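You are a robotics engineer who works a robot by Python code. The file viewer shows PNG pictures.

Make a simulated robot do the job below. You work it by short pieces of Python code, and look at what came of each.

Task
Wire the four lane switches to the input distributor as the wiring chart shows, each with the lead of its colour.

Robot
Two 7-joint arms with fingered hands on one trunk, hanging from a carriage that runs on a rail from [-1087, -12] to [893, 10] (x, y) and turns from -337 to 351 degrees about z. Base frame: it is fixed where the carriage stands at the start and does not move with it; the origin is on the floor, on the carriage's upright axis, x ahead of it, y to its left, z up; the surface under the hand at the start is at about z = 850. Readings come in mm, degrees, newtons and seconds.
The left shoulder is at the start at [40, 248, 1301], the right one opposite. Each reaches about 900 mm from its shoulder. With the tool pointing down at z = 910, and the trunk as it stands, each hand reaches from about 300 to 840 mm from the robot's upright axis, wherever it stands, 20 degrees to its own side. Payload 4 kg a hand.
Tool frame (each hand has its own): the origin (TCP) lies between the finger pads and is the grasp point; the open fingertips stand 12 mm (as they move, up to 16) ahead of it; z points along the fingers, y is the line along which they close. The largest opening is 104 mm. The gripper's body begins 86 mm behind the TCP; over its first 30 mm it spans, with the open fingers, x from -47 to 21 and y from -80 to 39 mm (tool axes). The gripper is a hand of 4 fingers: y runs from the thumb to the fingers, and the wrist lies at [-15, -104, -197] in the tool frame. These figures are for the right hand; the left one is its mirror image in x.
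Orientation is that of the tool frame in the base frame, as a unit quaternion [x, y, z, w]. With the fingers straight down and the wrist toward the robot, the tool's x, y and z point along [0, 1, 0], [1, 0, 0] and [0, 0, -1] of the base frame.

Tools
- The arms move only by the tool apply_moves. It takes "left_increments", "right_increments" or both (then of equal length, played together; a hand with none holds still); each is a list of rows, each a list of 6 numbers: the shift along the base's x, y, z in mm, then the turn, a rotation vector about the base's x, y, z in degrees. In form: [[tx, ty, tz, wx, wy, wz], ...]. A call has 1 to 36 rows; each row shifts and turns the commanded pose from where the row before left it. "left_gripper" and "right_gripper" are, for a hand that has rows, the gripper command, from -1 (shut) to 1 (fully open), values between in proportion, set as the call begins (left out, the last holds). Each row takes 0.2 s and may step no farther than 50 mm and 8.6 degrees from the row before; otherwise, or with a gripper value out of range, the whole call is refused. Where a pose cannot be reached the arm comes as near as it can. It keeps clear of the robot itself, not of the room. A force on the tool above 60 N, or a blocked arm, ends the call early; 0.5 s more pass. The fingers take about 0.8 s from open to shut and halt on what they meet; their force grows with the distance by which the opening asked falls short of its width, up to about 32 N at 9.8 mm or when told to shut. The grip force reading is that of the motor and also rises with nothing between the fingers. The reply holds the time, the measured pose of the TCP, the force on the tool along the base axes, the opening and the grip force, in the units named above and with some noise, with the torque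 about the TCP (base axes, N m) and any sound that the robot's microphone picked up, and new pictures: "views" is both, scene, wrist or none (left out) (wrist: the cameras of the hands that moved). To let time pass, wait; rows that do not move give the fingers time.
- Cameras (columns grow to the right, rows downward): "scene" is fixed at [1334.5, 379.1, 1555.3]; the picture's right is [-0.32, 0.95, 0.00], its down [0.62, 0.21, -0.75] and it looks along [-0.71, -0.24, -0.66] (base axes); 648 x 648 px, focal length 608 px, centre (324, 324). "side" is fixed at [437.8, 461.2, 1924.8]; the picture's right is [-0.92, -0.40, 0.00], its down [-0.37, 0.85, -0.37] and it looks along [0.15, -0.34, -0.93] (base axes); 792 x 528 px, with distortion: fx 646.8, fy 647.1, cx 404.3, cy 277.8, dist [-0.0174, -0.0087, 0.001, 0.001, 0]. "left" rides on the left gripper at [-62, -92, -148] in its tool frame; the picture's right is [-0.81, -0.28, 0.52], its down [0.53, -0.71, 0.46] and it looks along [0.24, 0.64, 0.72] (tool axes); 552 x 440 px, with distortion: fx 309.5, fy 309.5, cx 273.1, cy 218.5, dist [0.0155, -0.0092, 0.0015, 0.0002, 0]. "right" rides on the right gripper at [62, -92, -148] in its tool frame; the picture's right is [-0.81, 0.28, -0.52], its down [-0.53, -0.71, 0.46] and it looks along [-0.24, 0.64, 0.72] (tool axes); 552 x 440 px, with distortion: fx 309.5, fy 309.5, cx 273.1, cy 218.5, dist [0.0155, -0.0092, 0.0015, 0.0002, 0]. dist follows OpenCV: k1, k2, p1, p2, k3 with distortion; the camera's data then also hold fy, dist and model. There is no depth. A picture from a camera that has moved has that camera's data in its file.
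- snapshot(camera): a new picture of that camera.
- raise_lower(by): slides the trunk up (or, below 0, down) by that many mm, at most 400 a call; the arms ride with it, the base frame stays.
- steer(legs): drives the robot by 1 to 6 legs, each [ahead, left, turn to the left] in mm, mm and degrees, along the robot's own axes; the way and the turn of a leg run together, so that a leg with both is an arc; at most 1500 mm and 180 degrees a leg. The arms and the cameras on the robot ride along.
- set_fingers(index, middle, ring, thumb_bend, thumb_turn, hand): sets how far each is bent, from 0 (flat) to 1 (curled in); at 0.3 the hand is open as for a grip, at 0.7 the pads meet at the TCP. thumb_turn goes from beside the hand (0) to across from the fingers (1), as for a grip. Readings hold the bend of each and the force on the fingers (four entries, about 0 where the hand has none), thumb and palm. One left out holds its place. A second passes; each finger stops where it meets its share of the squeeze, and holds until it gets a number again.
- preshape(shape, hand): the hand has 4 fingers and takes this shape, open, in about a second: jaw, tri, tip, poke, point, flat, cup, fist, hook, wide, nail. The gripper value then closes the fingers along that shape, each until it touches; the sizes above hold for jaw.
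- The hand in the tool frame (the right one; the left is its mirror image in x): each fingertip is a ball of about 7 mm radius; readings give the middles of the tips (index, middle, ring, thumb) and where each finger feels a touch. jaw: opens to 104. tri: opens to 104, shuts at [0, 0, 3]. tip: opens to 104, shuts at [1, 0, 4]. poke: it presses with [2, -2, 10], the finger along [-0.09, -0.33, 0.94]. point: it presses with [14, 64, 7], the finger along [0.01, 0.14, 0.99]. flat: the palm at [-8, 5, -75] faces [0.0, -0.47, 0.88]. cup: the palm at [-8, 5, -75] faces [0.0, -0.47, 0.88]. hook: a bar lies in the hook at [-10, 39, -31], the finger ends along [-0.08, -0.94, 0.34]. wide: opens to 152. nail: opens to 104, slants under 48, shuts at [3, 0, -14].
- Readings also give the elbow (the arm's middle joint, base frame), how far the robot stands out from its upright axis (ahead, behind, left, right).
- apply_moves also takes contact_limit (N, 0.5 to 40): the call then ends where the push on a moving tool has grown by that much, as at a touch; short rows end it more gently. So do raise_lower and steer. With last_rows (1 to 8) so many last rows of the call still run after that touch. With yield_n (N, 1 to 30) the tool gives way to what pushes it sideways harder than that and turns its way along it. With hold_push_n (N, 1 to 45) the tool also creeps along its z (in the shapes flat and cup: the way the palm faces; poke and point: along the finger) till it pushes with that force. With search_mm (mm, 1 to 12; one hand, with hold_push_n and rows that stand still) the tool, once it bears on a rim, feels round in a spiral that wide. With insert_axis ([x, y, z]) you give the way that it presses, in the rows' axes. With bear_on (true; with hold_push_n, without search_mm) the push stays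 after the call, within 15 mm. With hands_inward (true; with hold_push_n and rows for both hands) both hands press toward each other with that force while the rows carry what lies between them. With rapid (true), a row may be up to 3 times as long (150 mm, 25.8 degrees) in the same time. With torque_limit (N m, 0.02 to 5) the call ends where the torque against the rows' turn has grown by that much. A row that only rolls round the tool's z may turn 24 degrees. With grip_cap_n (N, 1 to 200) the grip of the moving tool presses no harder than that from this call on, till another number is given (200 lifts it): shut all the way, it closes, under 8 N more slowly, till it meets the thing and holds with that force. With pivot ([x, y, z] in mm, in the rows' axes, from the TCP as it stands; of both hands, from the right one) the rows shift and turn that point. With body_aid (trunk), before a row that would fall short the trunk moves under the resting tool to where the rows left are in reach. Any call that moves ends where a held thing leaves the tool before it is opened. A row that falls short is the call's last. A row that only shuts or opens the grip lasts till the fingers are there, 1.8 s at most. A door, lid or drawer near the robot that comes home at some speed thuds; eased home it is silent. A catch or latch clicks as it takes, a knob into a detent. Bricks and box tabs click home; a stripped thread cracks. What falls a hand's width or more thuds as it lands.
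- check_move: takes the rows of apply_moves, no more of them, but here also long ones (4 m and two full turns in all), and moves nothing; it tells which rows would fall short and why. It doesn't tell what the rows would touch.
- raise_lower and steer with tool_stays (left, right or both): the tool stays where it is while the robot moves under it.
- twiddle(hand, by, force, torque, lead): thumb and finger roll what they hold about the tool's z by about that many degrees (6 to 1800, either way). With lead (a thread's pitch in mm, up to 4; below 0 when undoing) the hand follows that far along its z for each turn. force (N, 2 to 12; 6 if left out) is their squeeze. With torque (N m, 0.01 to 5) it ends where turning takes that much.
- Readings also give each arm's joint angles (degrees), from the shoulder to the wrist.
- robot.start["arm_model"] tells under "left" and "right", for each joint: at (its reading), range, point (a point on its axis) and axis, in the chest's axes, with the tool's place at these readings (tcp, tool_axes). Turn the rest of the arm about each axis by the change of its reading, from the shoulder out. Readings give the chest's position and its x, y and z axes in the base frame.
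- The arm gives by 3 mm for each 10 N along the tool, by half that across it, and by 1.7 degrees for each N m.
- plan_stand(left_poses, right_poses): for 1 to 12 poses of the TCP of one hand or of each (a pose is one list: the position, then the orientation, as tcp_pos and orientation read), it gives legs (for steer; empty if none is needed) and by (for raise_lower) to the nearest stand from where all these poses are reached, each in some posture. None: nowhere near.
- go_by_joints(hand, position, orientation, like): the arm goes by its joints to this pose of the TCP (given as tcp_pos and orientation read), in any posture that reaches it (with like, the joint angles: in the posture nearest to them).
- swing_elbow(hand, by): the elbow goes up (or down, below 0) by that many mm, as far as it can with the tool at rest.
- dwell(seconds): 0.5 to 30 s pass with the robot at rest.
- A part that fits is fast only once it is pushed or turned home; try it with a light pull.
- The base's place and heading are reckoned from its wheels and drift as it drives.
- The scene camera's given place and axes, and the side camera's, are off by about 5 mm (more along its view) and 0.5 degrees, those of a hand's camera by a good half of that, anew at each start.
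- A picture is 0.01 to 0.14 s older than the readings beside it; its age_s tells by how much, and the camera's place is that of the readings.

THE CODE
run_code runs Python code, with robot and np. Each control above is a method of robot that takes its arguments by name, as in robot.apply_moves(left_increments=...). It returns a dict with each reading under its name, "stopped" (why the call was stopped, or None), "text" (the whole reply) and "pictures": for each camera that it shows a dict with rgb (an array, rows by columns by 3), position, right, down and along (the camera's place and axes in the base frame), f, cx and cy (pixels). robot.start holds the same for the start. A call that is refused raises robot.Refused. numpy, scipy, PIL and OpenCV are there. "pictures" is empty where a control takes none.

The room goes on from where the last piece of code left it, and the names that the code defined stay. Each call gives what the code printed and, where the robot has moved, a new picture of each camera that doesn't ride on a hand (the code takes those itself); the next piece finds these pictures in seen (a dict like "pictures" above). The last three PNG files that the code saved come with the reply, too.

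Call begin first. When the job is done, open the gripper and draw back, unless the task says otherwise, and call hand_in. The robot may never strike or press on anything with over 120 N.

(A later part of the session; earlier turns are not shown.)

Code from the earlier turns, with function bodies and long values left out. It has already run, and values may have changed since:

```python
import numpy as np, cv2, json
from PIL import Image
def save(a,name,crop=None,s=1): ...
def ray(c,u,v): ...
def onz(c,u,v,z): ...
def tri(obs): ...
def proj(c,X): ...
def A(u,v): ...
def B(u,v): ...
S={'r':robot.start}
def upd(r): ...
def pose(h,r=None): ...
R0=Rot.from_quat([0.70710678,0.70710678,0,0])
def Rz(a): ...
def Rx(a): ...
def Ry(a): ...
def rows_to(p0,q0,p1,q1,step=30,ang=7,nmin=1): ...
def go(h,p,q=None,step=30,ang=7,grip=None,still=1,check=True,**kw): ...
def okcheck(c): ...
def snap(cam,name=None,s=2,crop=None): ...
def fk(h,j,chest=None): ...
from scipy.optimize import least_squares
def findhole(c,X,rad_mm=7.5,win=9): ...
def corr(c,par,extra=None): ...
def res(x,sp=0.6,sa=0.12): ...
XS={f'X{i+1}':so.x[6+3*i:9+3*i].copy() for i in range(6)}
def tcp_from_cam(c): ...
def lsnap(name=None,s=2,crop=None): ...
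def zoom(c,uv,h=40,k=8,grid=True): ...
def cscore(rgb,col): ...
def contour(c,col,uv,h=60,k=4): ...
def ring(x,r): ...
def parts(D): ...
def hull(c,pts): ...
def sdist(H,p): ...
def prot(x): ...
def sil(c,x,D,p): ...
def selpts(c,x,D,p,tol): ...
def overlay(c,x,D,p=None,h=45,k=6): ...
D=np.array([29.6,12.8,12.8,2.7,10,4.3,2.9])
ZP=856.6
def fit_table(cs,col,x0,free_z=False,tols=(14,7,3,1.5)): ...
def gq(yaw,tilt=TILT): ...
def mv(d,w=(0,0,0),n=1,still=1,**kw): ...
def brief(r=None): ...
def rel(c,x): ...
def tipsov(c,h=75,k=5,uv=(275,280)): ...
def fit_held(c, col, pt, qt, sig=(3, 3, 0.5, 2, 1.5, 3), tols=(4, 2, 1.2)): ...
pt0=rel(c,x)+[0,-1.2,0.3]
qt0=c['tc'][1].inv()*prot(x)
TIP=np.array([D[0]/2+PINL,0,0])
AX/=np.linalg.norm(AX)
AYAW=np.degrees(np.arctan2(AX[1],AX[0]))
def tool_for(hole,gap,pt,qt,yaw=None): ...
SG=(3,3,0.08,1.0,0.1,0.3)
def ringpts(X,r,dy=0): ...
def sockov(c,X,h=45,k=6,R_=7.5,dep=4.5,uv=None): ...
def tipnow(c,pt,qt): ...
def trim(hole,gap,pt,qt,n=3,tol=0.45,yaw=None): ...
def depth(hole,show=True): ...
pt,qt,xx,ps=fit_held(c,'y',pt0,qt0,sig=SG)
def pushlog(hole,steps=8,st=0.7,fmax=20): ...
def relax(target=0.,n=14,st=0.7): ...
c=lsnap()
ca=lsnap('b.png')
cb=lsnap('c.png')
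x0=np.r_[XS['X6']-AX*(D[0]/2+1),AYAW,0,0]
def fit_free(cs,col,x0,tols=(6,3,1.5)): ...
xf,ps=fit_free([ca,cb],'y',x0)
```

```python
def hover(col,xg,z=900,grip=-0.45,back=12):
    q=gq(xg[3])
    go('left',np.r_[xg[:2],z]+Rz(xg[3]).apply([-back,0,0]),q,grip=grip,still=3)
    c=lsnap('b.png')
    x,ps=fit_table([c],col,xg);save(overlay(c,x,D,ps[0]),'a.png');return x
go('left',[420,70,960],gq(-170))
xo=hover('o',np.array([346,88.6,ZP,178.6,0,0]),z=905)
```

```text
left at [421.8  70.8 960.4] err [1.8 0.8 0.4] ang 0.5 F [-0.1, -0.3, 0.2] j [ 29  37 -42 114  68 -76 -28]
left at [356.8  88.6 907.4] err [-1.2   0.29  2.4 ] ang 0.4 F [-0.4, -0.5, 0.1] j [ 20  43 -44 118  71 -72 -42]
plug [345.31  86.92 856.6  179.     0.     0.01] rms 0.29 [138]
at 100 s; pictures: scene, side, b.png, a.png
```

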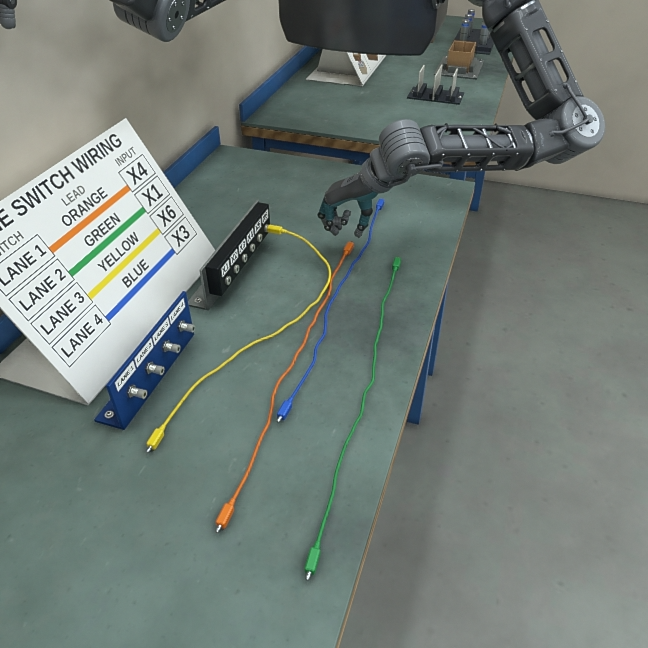

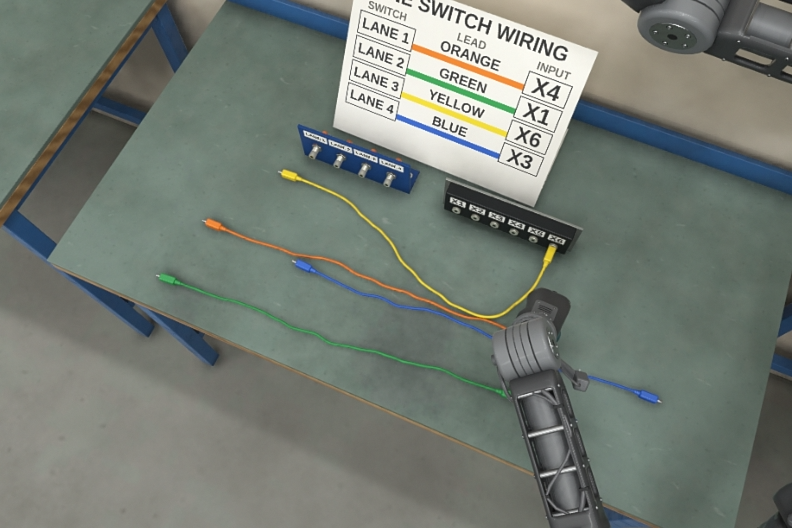

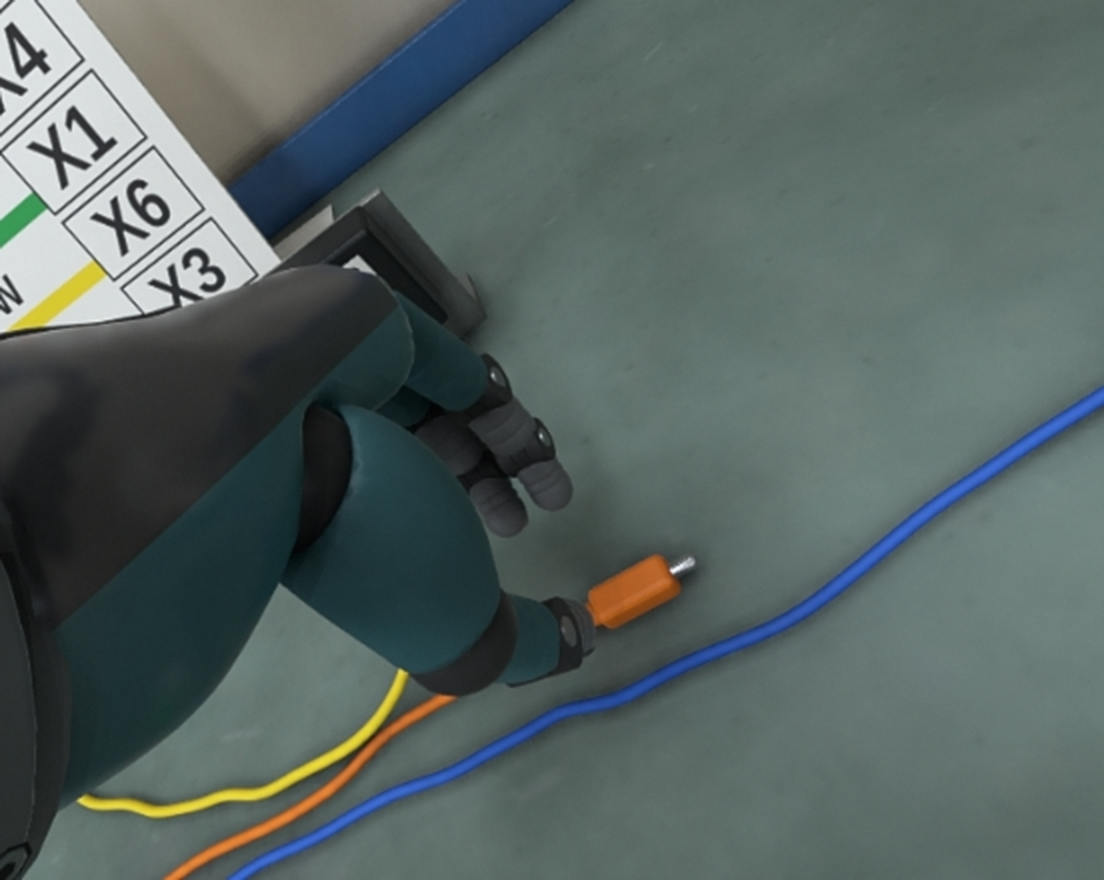

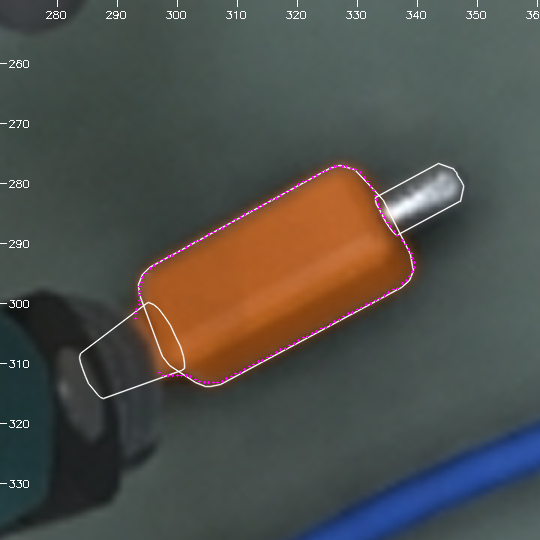

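```python
c=lsnap()
for u,v in [(280,356),(310,348),(340,333),(380,316)]: print(onz(c,u,v,852.5))
def descend(col,x,grip=-0.55,off=(-2.5,-1.0)):
    q=gq(x[3]);tgt=np.r_[x[:2],872]+Rz(x[3]).apply([off[0],0,0])
    go('left',tgt+[0,0,8],q,step=10,still=1,grip=grip)
    c=lsnap();x,ps=fit_table([c],col,x,tols=(8,4,2,1))
    p,q=c['tc'];d=q.apply(rel(c,x)-[off[0]+0.5,off[1],0])
    d=x[:3]-p-Rz(x[3]).apply([-off[0],off[1],0]);d[2]=869-p[2];print('corr',d)
    mv(d,n=2,still=2)
    c=lsnap();x,ps=fit_table([c],col,x,tols=(5,2,1));print('plug in tool',rel(c,x))
    d=x[:3]-c['tc'][0]-Rz(x[3]).apply([-off[0],off[1],0]);d[2]=0
    if np.linalg.norm(d)>0.7: mv(d,still=2)
    r=mv([0,0,-12],n=12,still=0,contact_limit=2.0);brief()
    c=lsnap();x,ps=fit_table([c],col,x,tols=(5,2,1));print('plug in tool',rel(c,x),c['tc'][0])
    save(overlay(c,x,D,ps[0],h=70,k=5),'a.png')
    return x,c
x,c=descend('o',xo)
```

```text
[386.27 109.85 852.5 ]
[364.46 114.46 852.5 ]
[342.12 114.97 852.5 ]
[314.7  117.16 852.5 ]
left at [348.6  87.1 880.2] err [0.8  0.22 0.2 ] ang 0.4 F [-0.2, 0.0, -0.5] j [ 18  43 -46 117  69 -69 -42]
plug [346.02  88.84 856.6  179.42   0.     0.  ] rms 0.19 [99]
corr [  0.78   1.59 -10.12]
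plug [346.21  87.36 856.6  179.35   0.     0.  ] rms 0.24 [115]
plug in tool [-2.13 -1.05 12.84]
STOPPED: stopped in row 9 (left hand): the force on the tool changed by as much as was asked; the commanded pose now lies on the row's line, as far along as the tool got
tcp [349.1, 88.6, 862.3] F [-0.2, -0.3, 0.7] T [-0.02, 0.0, 0.02] w 23.9 g 0.1 ff [0.1, 1.4, 0.0, 0.0, 0.1, 0.1]
   | left_touch: [-, [13.0, 16.0, 12.0], -, -]
   | stopped in row 9 (left hand): the force on the tool changed by as much as was asked; the commanded pose now lies on the row's line, as far along as the tool got
plug [345.99  88.42 856.6  179.42   0.     0.  ] rms 0.22 [121]
plug in tool [-2.5  -1.17  6.05] [348.8   87.22 862.5 ]
at 105 s; pictures: scene, side, a.png
```

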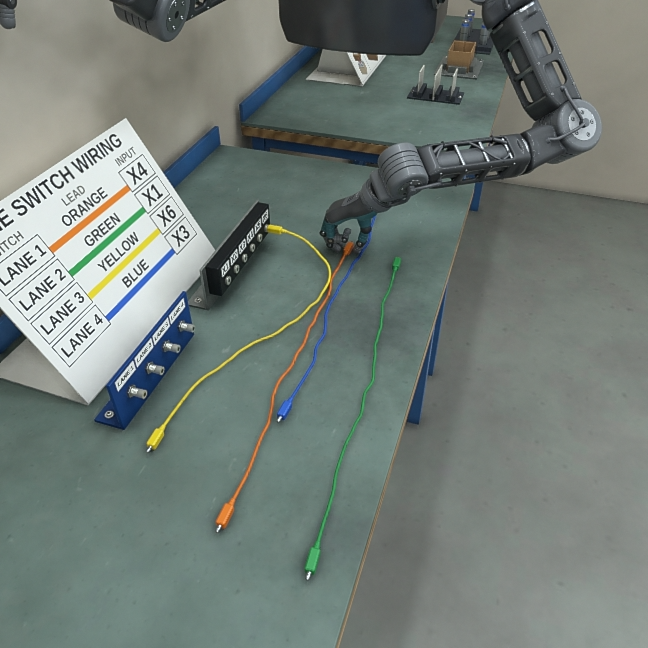

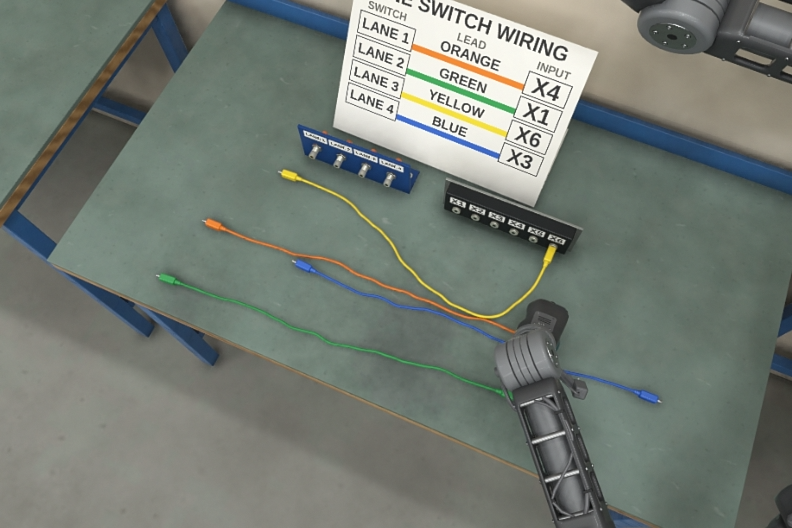

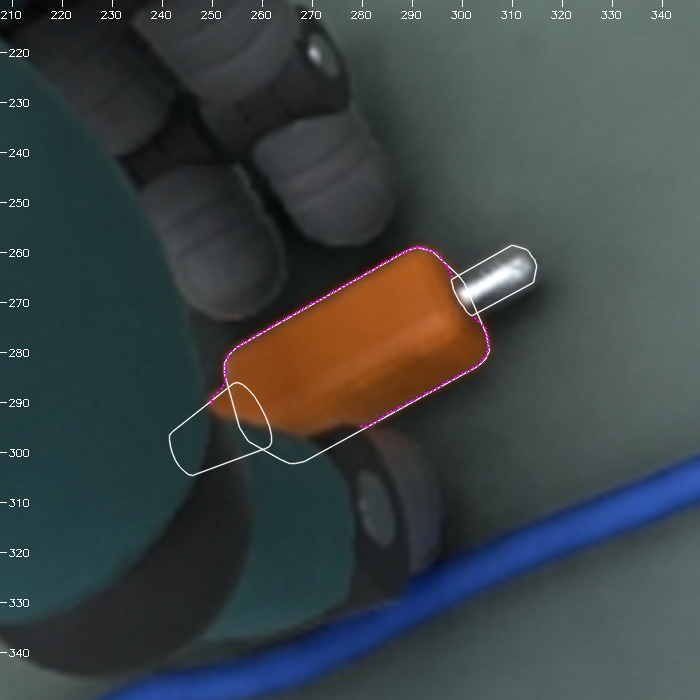

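```python
def grab(col,x,c,lift=45):
    global pt,qt,pt0,qt0
    pt0=rel(c,x);pt0[1]=-2;pt0[2]=5.7;qt0=c['tc'][1].inv()*prot(x)
    mv([0,0,0.6])
    mv([0,0,0],still=4,left_gripper=-1,grip_cap_n=12)
    mv([0,0,0],still=3,left_gripper=-1,grip_cap_n=200);brief()
    mv([0,0,lift],n=6,still=2);brief()
    c=lsnap();pt,qt,xx,ps=fit_held(c,col,pt0,qt0,sig=SG);save(overlay(c,xx,D,ps),'a.png')
    return c
for k in XS: XS[k][2]=899.7
c=grab('o',x,c,lift=60)
go('left',[400,70,950],gq(-150),step=15,ang=5)
go('left',[455,30,935],gq(-100),step=15,ang=5)
p,q=tool_for(XS['X4'],32,pt,qt)
go('left',p,q,step=10,still=3);brief()
c=lsnap('b.png')
o1=np.array(Image.open('a.png'))
pt,qt,xx,ps=fit_held(c,'o',pt0,qt0,sig=SG)
save(np.hstack([o1,overlay(c,xx,D,ps),sockov(c,XS['X4'],R_=7.8)]),'a.png')
```

```text
tcp [349.8, 86.9, 862.2] F [1.5, -0.8, 1.6] T [-0.05, 0.04, 0.01] w 5.9 g 32.1 ff [16.3, 14.1, 0.0, 0.0, 30.7, 0.1]
   | left_mean force: [-0.12, -0.21, 0.51]
   | left_touch: [[-9.1, 7.7, 3.8], [8.4, 6.0, 3.2], -, [-1.1, -6.5, 2.0]]
tcp [349.0, 90.2, 924.2] F [-0.1, 0.7, -0.3] T [-0.01, -0.01, -0.01] w 5.2 g 32.3 ff [15.2, 14.9, 0.0, 0.0, 30.1, 0.1]
   | left_mean force: [0.28, 0.49, -0.28]
   | left_touch: [[-8.1, 8.0, 4.0], [9.2, 6.3, 3.5], -, [-1.4, -6.5, 1.6]]
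held: in tool [-2.07 -0.47  5.7 ] d [ 0.43  1.53 -0.   -0.2   0.   -0.  ] rms 0.61 53
left at [399.2  70.4 950.6] err [-0.8  0.4  0.6] ang 0.3 F [1.5, 0.5, 0.0] j [ 20  39 -41 124  51 -71  -5]
left at [455.9  28.5 933.3] err [ 0.9 -1.5 -1.7] ang 0.2 F [-0.7, -0.1, 0.1] j [ 17  19 -44 118   5 -85  41]
left at [465.   -9.3 904.1] err [-0.14 -1.8  -1.18] ang 0.2 F [0.1, 0.3, -0.3] j [ 18  11 -50 109  -6 -87  53]
tcp [465.0, -9.3, 904.1] F [0.1, 0.3, -0.3] T [-0.01, 0.0, -0.02] w 4.6 g 31.8 ff [9.8, 16.6, 0.0, 0.0, 26.9, 0.0]
   | left_mean force: [0.0, -0.08, -0.01]
   | left_touch: [[-8.1, 3.8, 1.8], [8.0, 8.8, 4.3], -, [6.4, -5.2, 0.7]]
held: in tool [ 4.58 -2.66  5.7 ] d [ 7.08 -0.66 -0.   -4.11  0.   -0.  ] rms 0.88 44
at 117 s; pictures: scene, side, b.png, a.png
```

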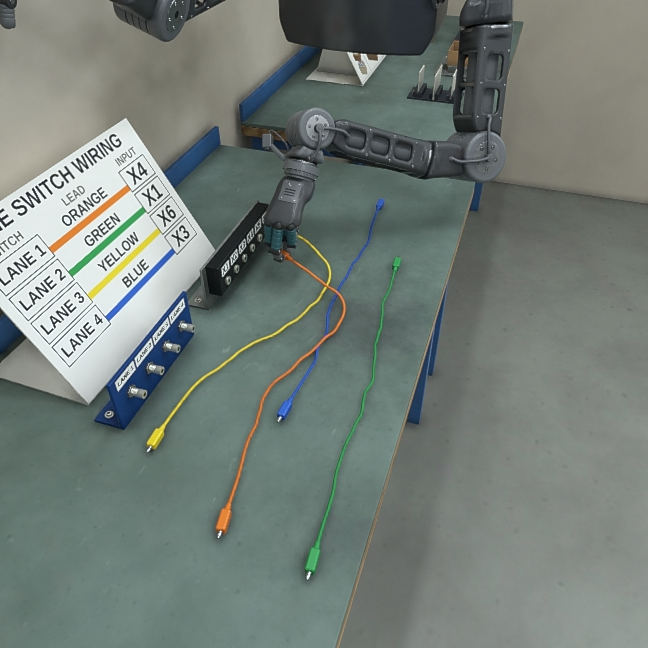

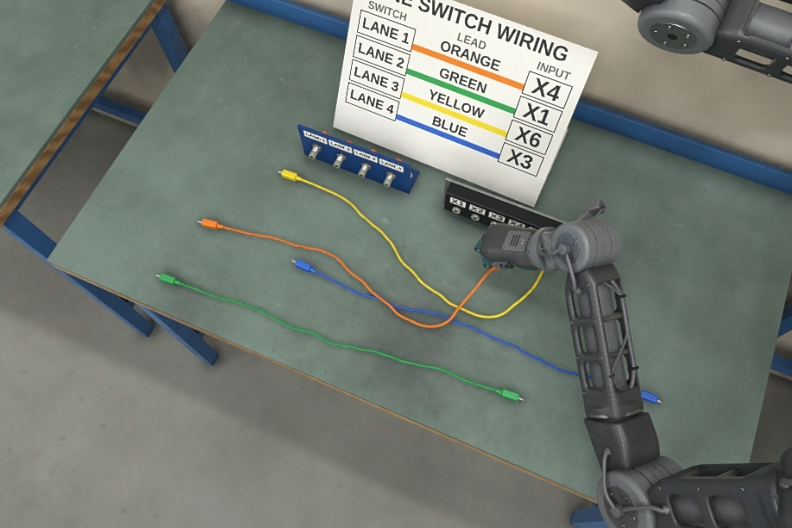

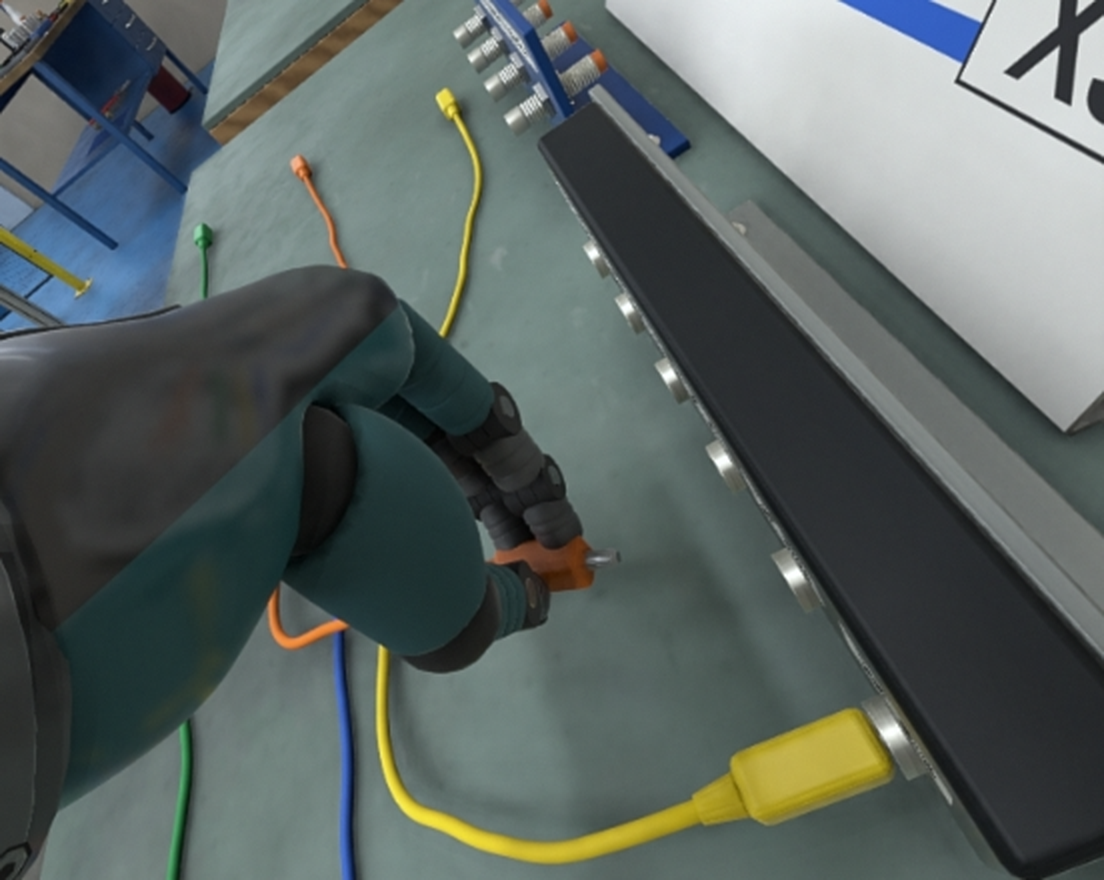

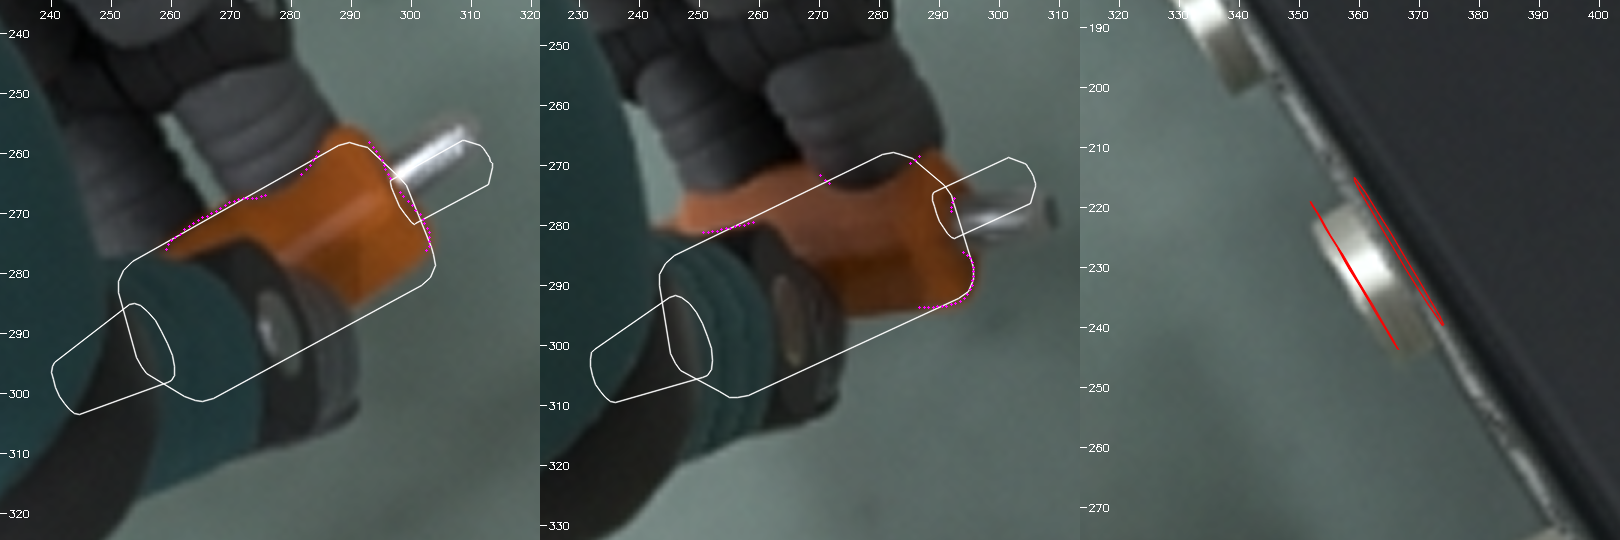

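```python
print(S['r']['left_fingertips'],S['r']['left_bend'])
mv([5,5,-30],n=5)
r=mv([0,0,-20],n=20,still=0,contact_limit=2.0);brief()
mv([0,0,0],still=4,left_gripper=-0.5);brief()
mv([0,8,35],n=5,still=2)
c=lsnap('b.png')
```

```text
[[-7.9, 5.0, 2.5], [7.0, 11.1, 3.9], [24.6, -3.5, -64.5], [8.1, -8.4, 0.2]] [0.71, 0.66, 1.0, 0.66, 1.0]
STOPPED: stopped in row 9 (left hand): the force on the tool changed by as much as was asked; the commanded pose now lies on the row's line, as far along as the tool got
tcp [470.4, -2.8, 868.7] F [-0.2, -0.6, 1.0] T [0.01, 0.0, -0.02] w 0.4 g 32.1 ff [28.5, 0.0, 0.0, 0.0, 39.2, 0.1]
   | left_touch: [[-11.2, 11.9, 3.7], -, -, [-0.1, -0.7, -0.2]]
   | stopped in row 9 (left hand): the force on the tool changed by as much as was asked; the commanded pose now lies on the row's line, as far along as the tool got
tcp [468.9, -3.4, 874.8] F [-1.8, 0.5, 10.3] T [0.06, -0.13, 0.01] w 26.7 g 0.0 ff [0.0, 10.2, 0.1, 0.0, 0.0, 0.0]
   | left_mean force: [-1.3, 0.21, 4.73]
   | left_touch: [-, [6.5, 19.2, 12.4], -, -]
at 126 s; pictures: scene, side, b.png
```

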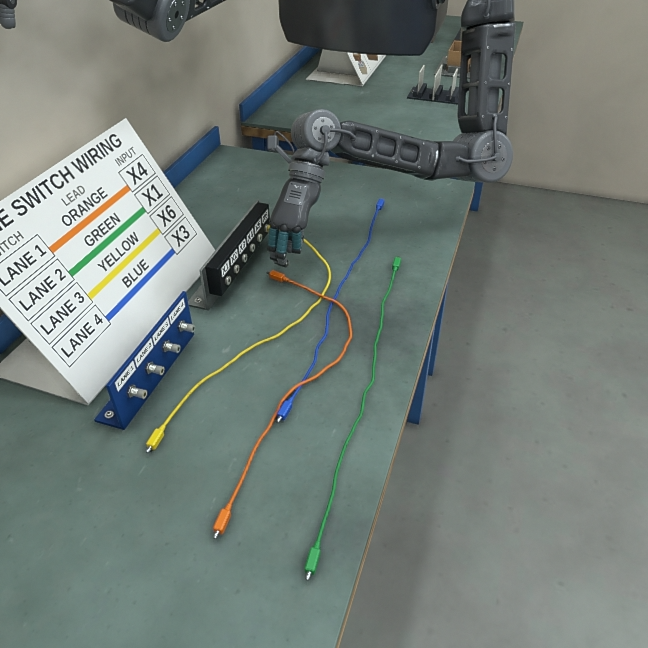

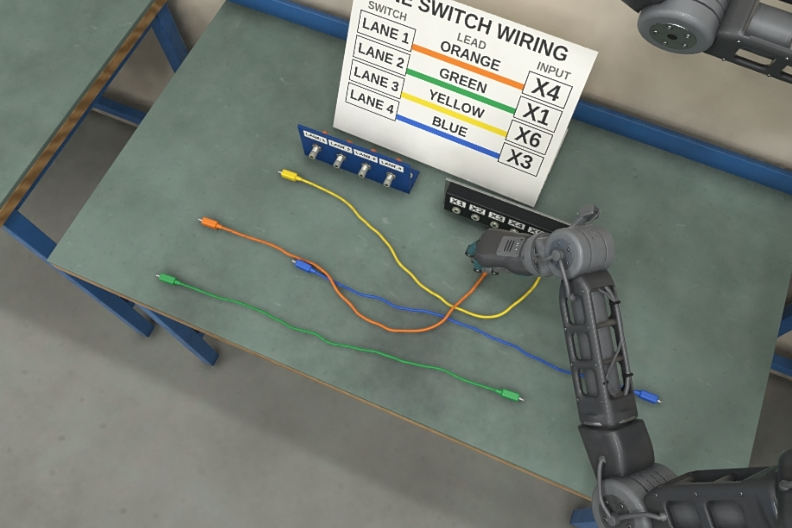

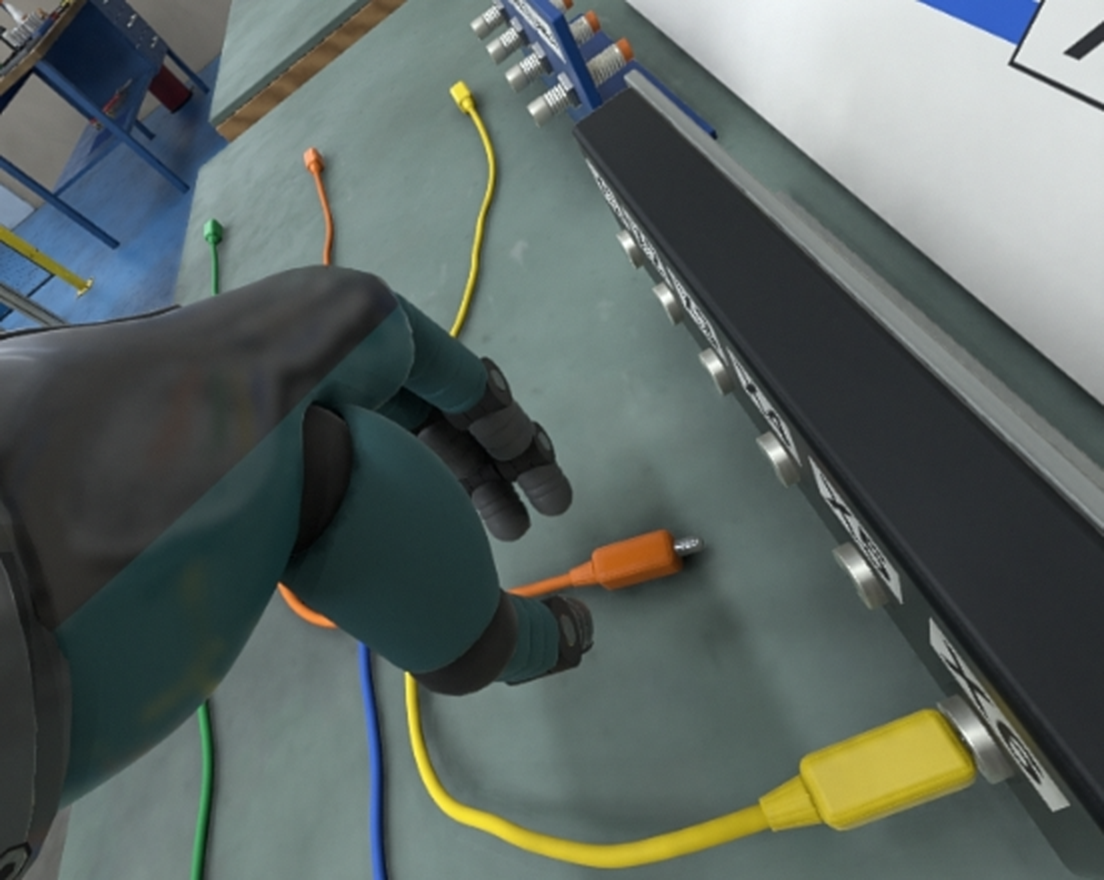

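```python
TILT=1.;ROLL=3.
def gq(yaw,tilt=None,roll=None):
    return Rz(yaw+90)*Rx(-(TILT if tilt is None else tilt))*Ry(-(ROLL if roll is None else roll))*R0
print(gq(-90).apply([0,-20,0]))   # thumb should be lower
a=onz(c,300,284.5,ZP);b=onz(c,350,272.5,ZP);yaw=np.degrees(np.arctan2(*(b-a)[[1,0]]));p=onz(c,318.5,280,ZP);print(p,yaw)
x,ps=fit_table([c],'o',[*p,yaw,0,0],free_z=True)
save(overlay(c,x,D,ps[0]),'c.png')
xo=hover('o',np.r_[x[:2],ZP,x[3],0,0],z=895)
```

```text
[-19.97  -0.02  -1.05]
[479.43 -11.69 856.6 ] -104.89632672280469
plug [ 482.12   -9.87  852.77 -101.96    1.35   -1.65] rms 0.38 [152]
left at [483.6   2.7 895.8] err [-1.    0.83  0.8 ] ang 0.4 F [-0.2, -0.8, 0.9] j [ 21  18 -51 108   2 -76  44]
plug [ 479.91  -11.21  856.6  -102.82   -0.      0.01] rms 0.35 [154]
at 127 s; pictures: scene, side, c.png, b.png, a.png
```

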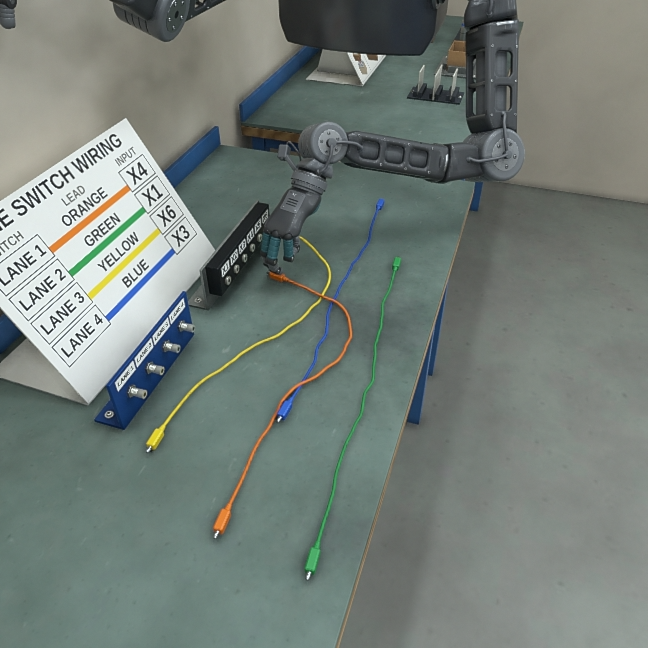

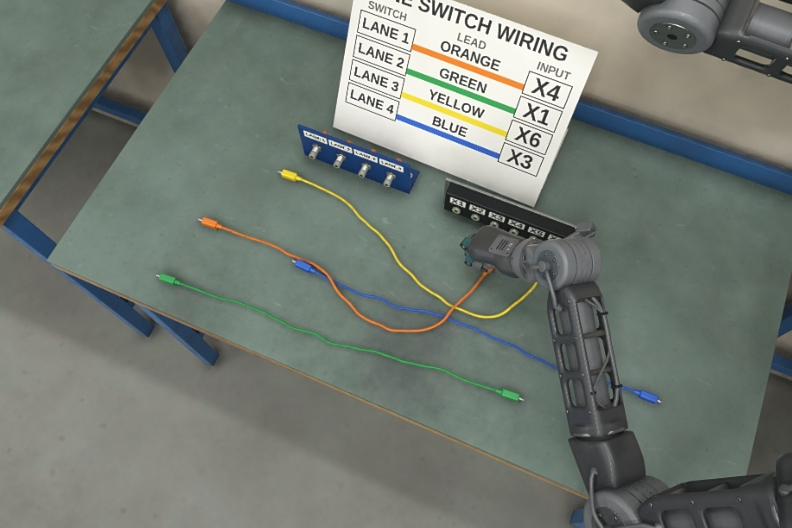

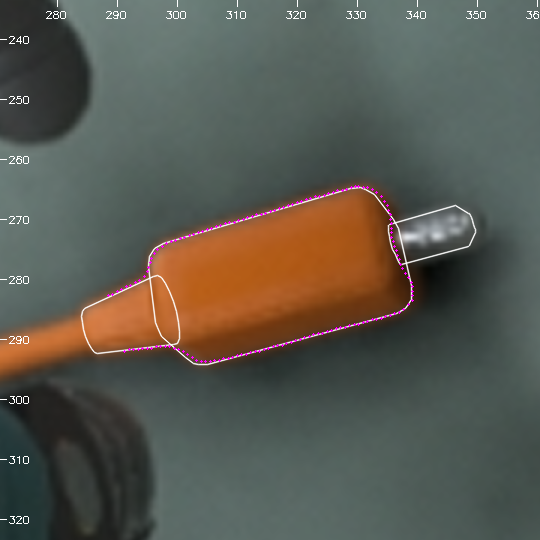

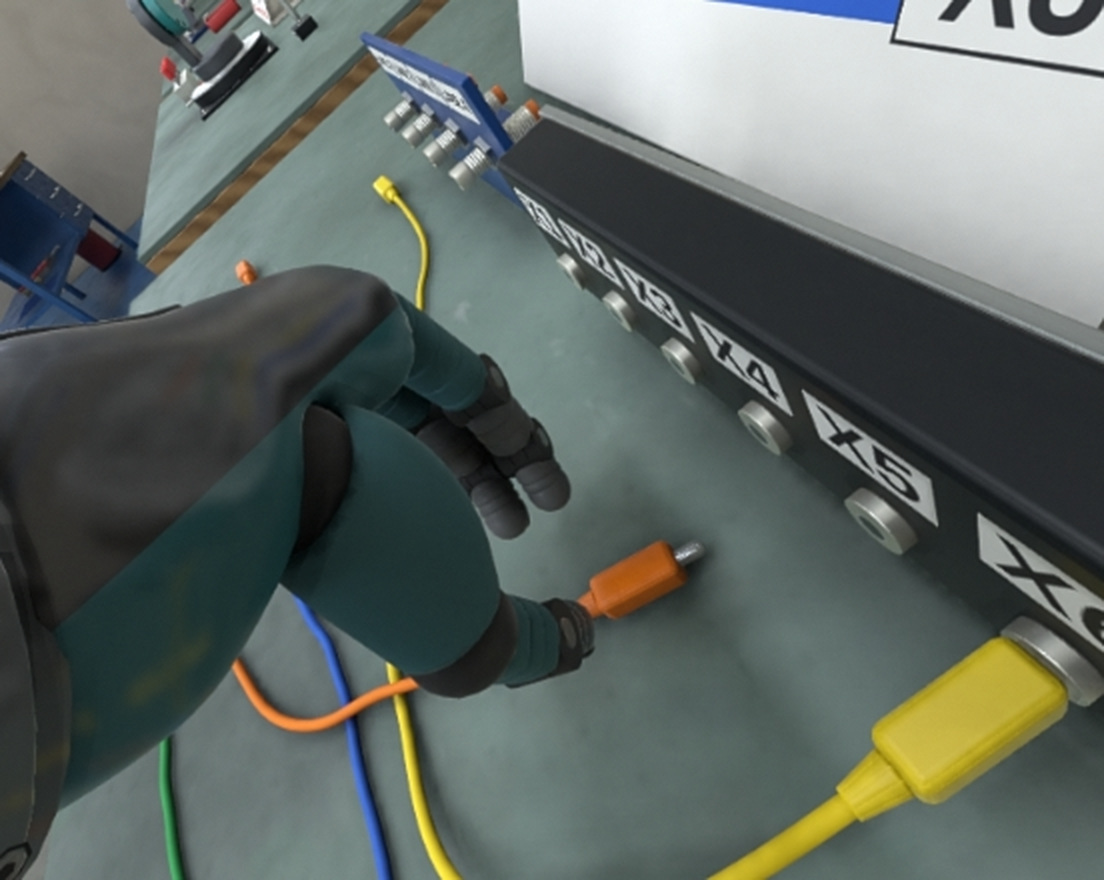

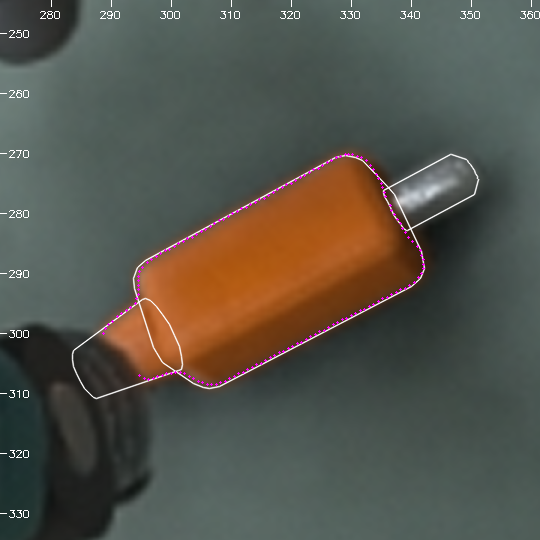

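```python
x,c=descend('o',xo,grip=-0.5,off=(-2.0,-1.0))
pt0=rel(c,x);pt0[1]=-2;qt0=c['tc'][1].inv()*prot(x);print(pt0)
mv([0,0,0.3])
r=mv([0,0,0],still=4,left_gripper=-1,grip_cap_n=12);brief();print(r['left_fingertips'])
c1=lsnap()
r=mv([0,0,0],still=3,left_gripper=-1,grip_cap_n=18);brief();print(r['left_fingertips'])
c2=lsnap()
r=mv([0,0,42],n=6,still=2);brief();print(r['left_fingertips'])
c3=lsnap()
save(np.hstack([zoom(c_,(280,275),40,5)[0] for c_ in(c,c1,c2,c3)]),'a.png')
```

```text
left at [480.2  -8.8 878.5] err [-0.15  0.46 -1.5 ] ang 0.5 F [-0.3, -0.6, 0.6] j [ 20  16 -52 106   0 -74  44]
plug [ 480.25  -11.44  856.6  -102.24    0.      0.  ] rms 0.29 [114]
corr [  2.01  -1.04 -10.23]
plug [ 479.67  -11.24  856.6  -100.92    0.      0.  ] rms 0.41 [101]
plug in tool [-0.9  -1.38 10.28]
STOPPED: stopped in row 8 (left hand): the force on the tool changed by as much as was asked; the commanded pose now lies on the row's line, as far along as the tool got
tcp [482.9, -8.4, 863.7] F [1.1, -0.6, 0.1] T [-0.04, 0.0, -0.03] w 26.0 g 0.0 ff [0.1, 0.0, 0.1, 0.1, 0.5, 0.0]
   | left_touch: [-, -, -, [-3.2, -24.8, 12.0]]
   | stopped in row 8 (left hand): the force on the tool changed by as much as was asked; the commanded pose now lies on the row's line, as far along as the tool got
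plug [ 481.23  -11.26  856.6  -101.6     0.      0.  ] rms 0.33 [115]
plug in tool [-2.8  -1.64  6.63] [483.13  -8.74 863.27]
[-2.8  -2.    6.63]
tcp [483.1, -8.2, 863.8] F [0.2, -0.5, 0.5] T [0.01, 0.02, 0.02] w 9.5 g 12.2 ff [5.6, 5.6, 0.0, 0.1, 11.0, 0.0]
   | left_mean force: [-0.07, -0.05, 0.11]
   | left_touch: [[-9.2, 5.1, 4.1], [9.3, 5.2, 4.1], -, [-0.9, -8.1, 3.2]]
[[-9.4, 10.2, 4.7], [8.4, 10.3, 4.5], [24.6, -5.6, -63.9], [-0.7, -13.3, 2.5]]
tcp [483.1, -8.2, 863.8] F [0.2, -0.1, -0.1] T [0.02, 0.01, 0.0] w 7.2 g 18.1 ff [8.4, 8.1, 0.1, 0.0, 16.4, 0.0]
   | left_mean force: [0.16, -0.09, 0.16]
   | left_touch: [[-8.3, 4.9, 4.5], [8.0, 4.7, 4.2], -, [0.1, -8.1, 3.1]]
[[-7.6, 10.3, 4.0], [7.9, 9.9, 4.2], [25.6, -4.2, -66.7], [-0.7, -13.3, 2.5]]
tcp [483.8, -9.3, 907.5] F [-0.4, -0.4, -0.7] T [0.02, 0.02, 0.01] w 7.2 g 17.9 ff [8.5, 8.1, 0.0, 0.1, 16.5, 0.0]
   | left_mean force: [-0.19, 0.36, -0.17]
   | left_touch: [[-7.4, 4.2, 3.9], [8.2, 4.9, 4.5], -, [-0.2, -8.2, 3.5]]
[[-7.6, 10.3, 4.0], [7.9, 9.9, 4.2], [25.6, -4.2, -66.7], [-0.7, -13.3, 2.5]]
at 137 s; pictures: scene, side, a.png
```

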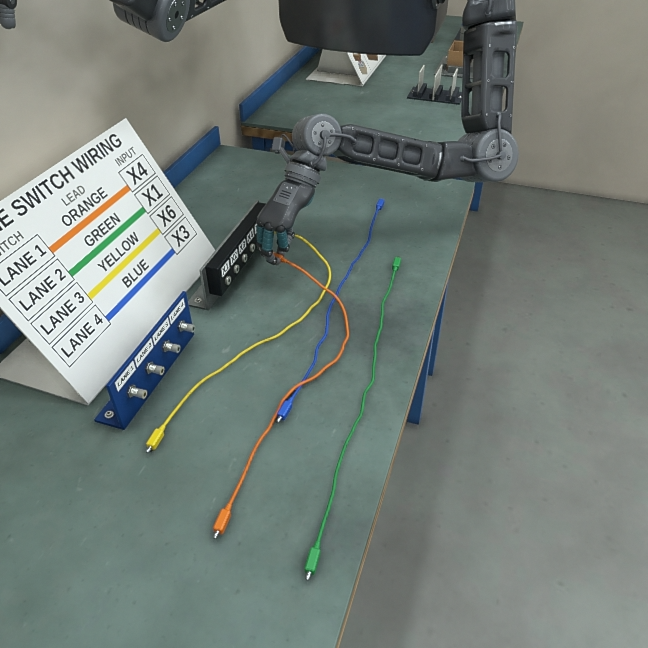

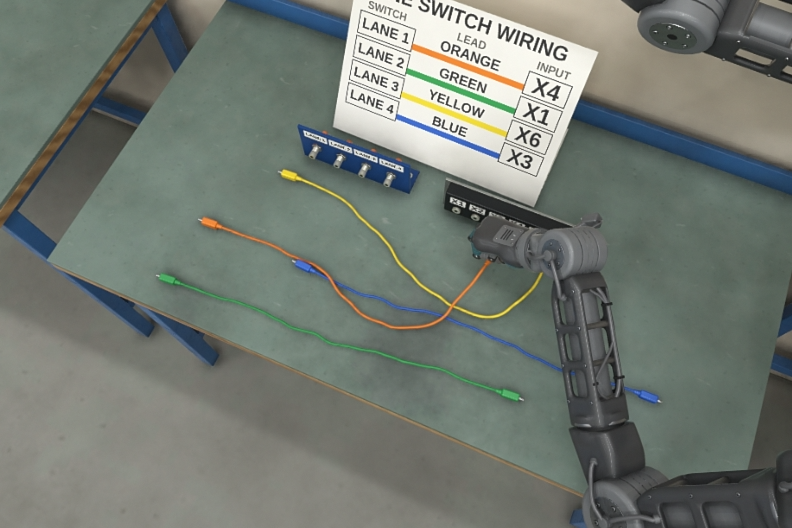

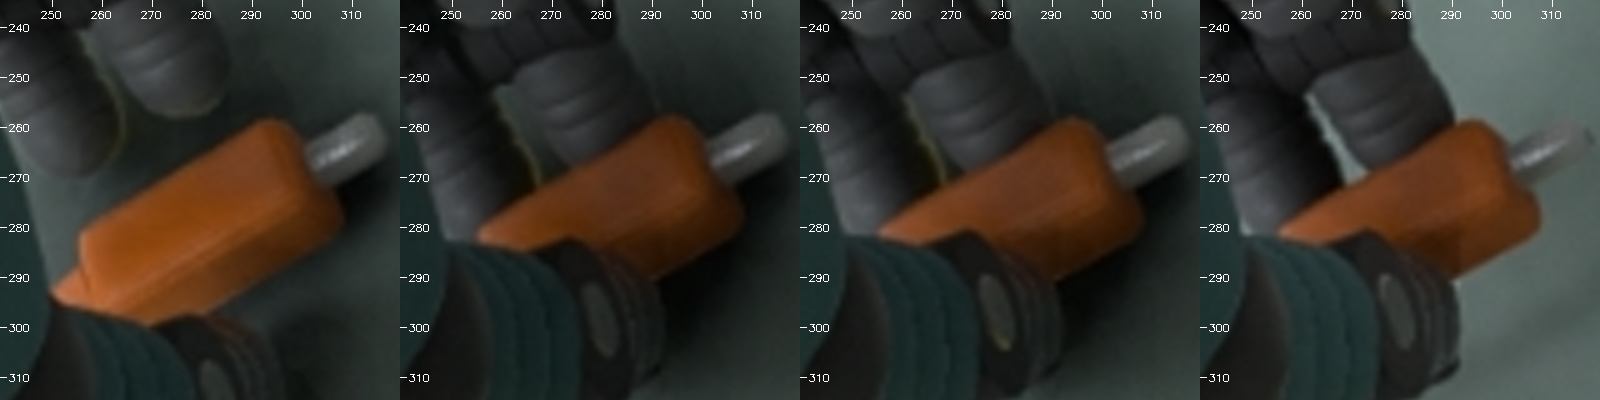

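```python
pt0[2]=6.6
pt,qt,xx,ps=fit_held(c3,'o',pt0,qt0,sig=SG)
def tool_for(hole,gap,pt,qt,yaw=None):
    qp=Rz(AYAW if yaw is None else yaw);q=qp*qt.inv();a=qp.apply([1,0,0])
    return hole-a*gap-q.apply(pt+qt.apply(TIP)),q
H=XS['X4']
p,q=tool_for(H,34,pt,qt);print(p,q.apply([0,0,1]))
go('left',p,q,step=8,ang=4,still=3)
c=lsnap('b.png');pt,qt,xx,ps=fit_held(c,'o',pt0,qt0,sig=SG)
t,a=tipnow(c,pt,qt);print(t-H,a)
save(np.hstack([overlay(c,xx,D,ps),sockov(c,H,R_=7.8),sockov(c,XS['X6'],R_=7.8)]),'a.png')
```

```text
held: in tool [-3.5  -1.43  6.61] d [-0.69  0.57  0.01 -1.71  0.    0.02] rms 0.44 94
[465.71  -4.29 906.33] [ 0.05 -0.01 -1.  ]
left at [466.3  -4.  906.2] err [ 0.59  0.29 -0.13] ang 0.3 F [-0.6, 0.4, 0.0] j [ 18  12 -52 110 -10 -86  53]
held: in tool [-3.58 -1.48  6.61] d [-0.77  0.52  0.01 -1.91  0.01  0.02] rms 0.48 95
[-1.33 33.23 -0.46] [ 0. -1.  0.]
at 138 s; pictures: scene, side, b.png, a.png
```

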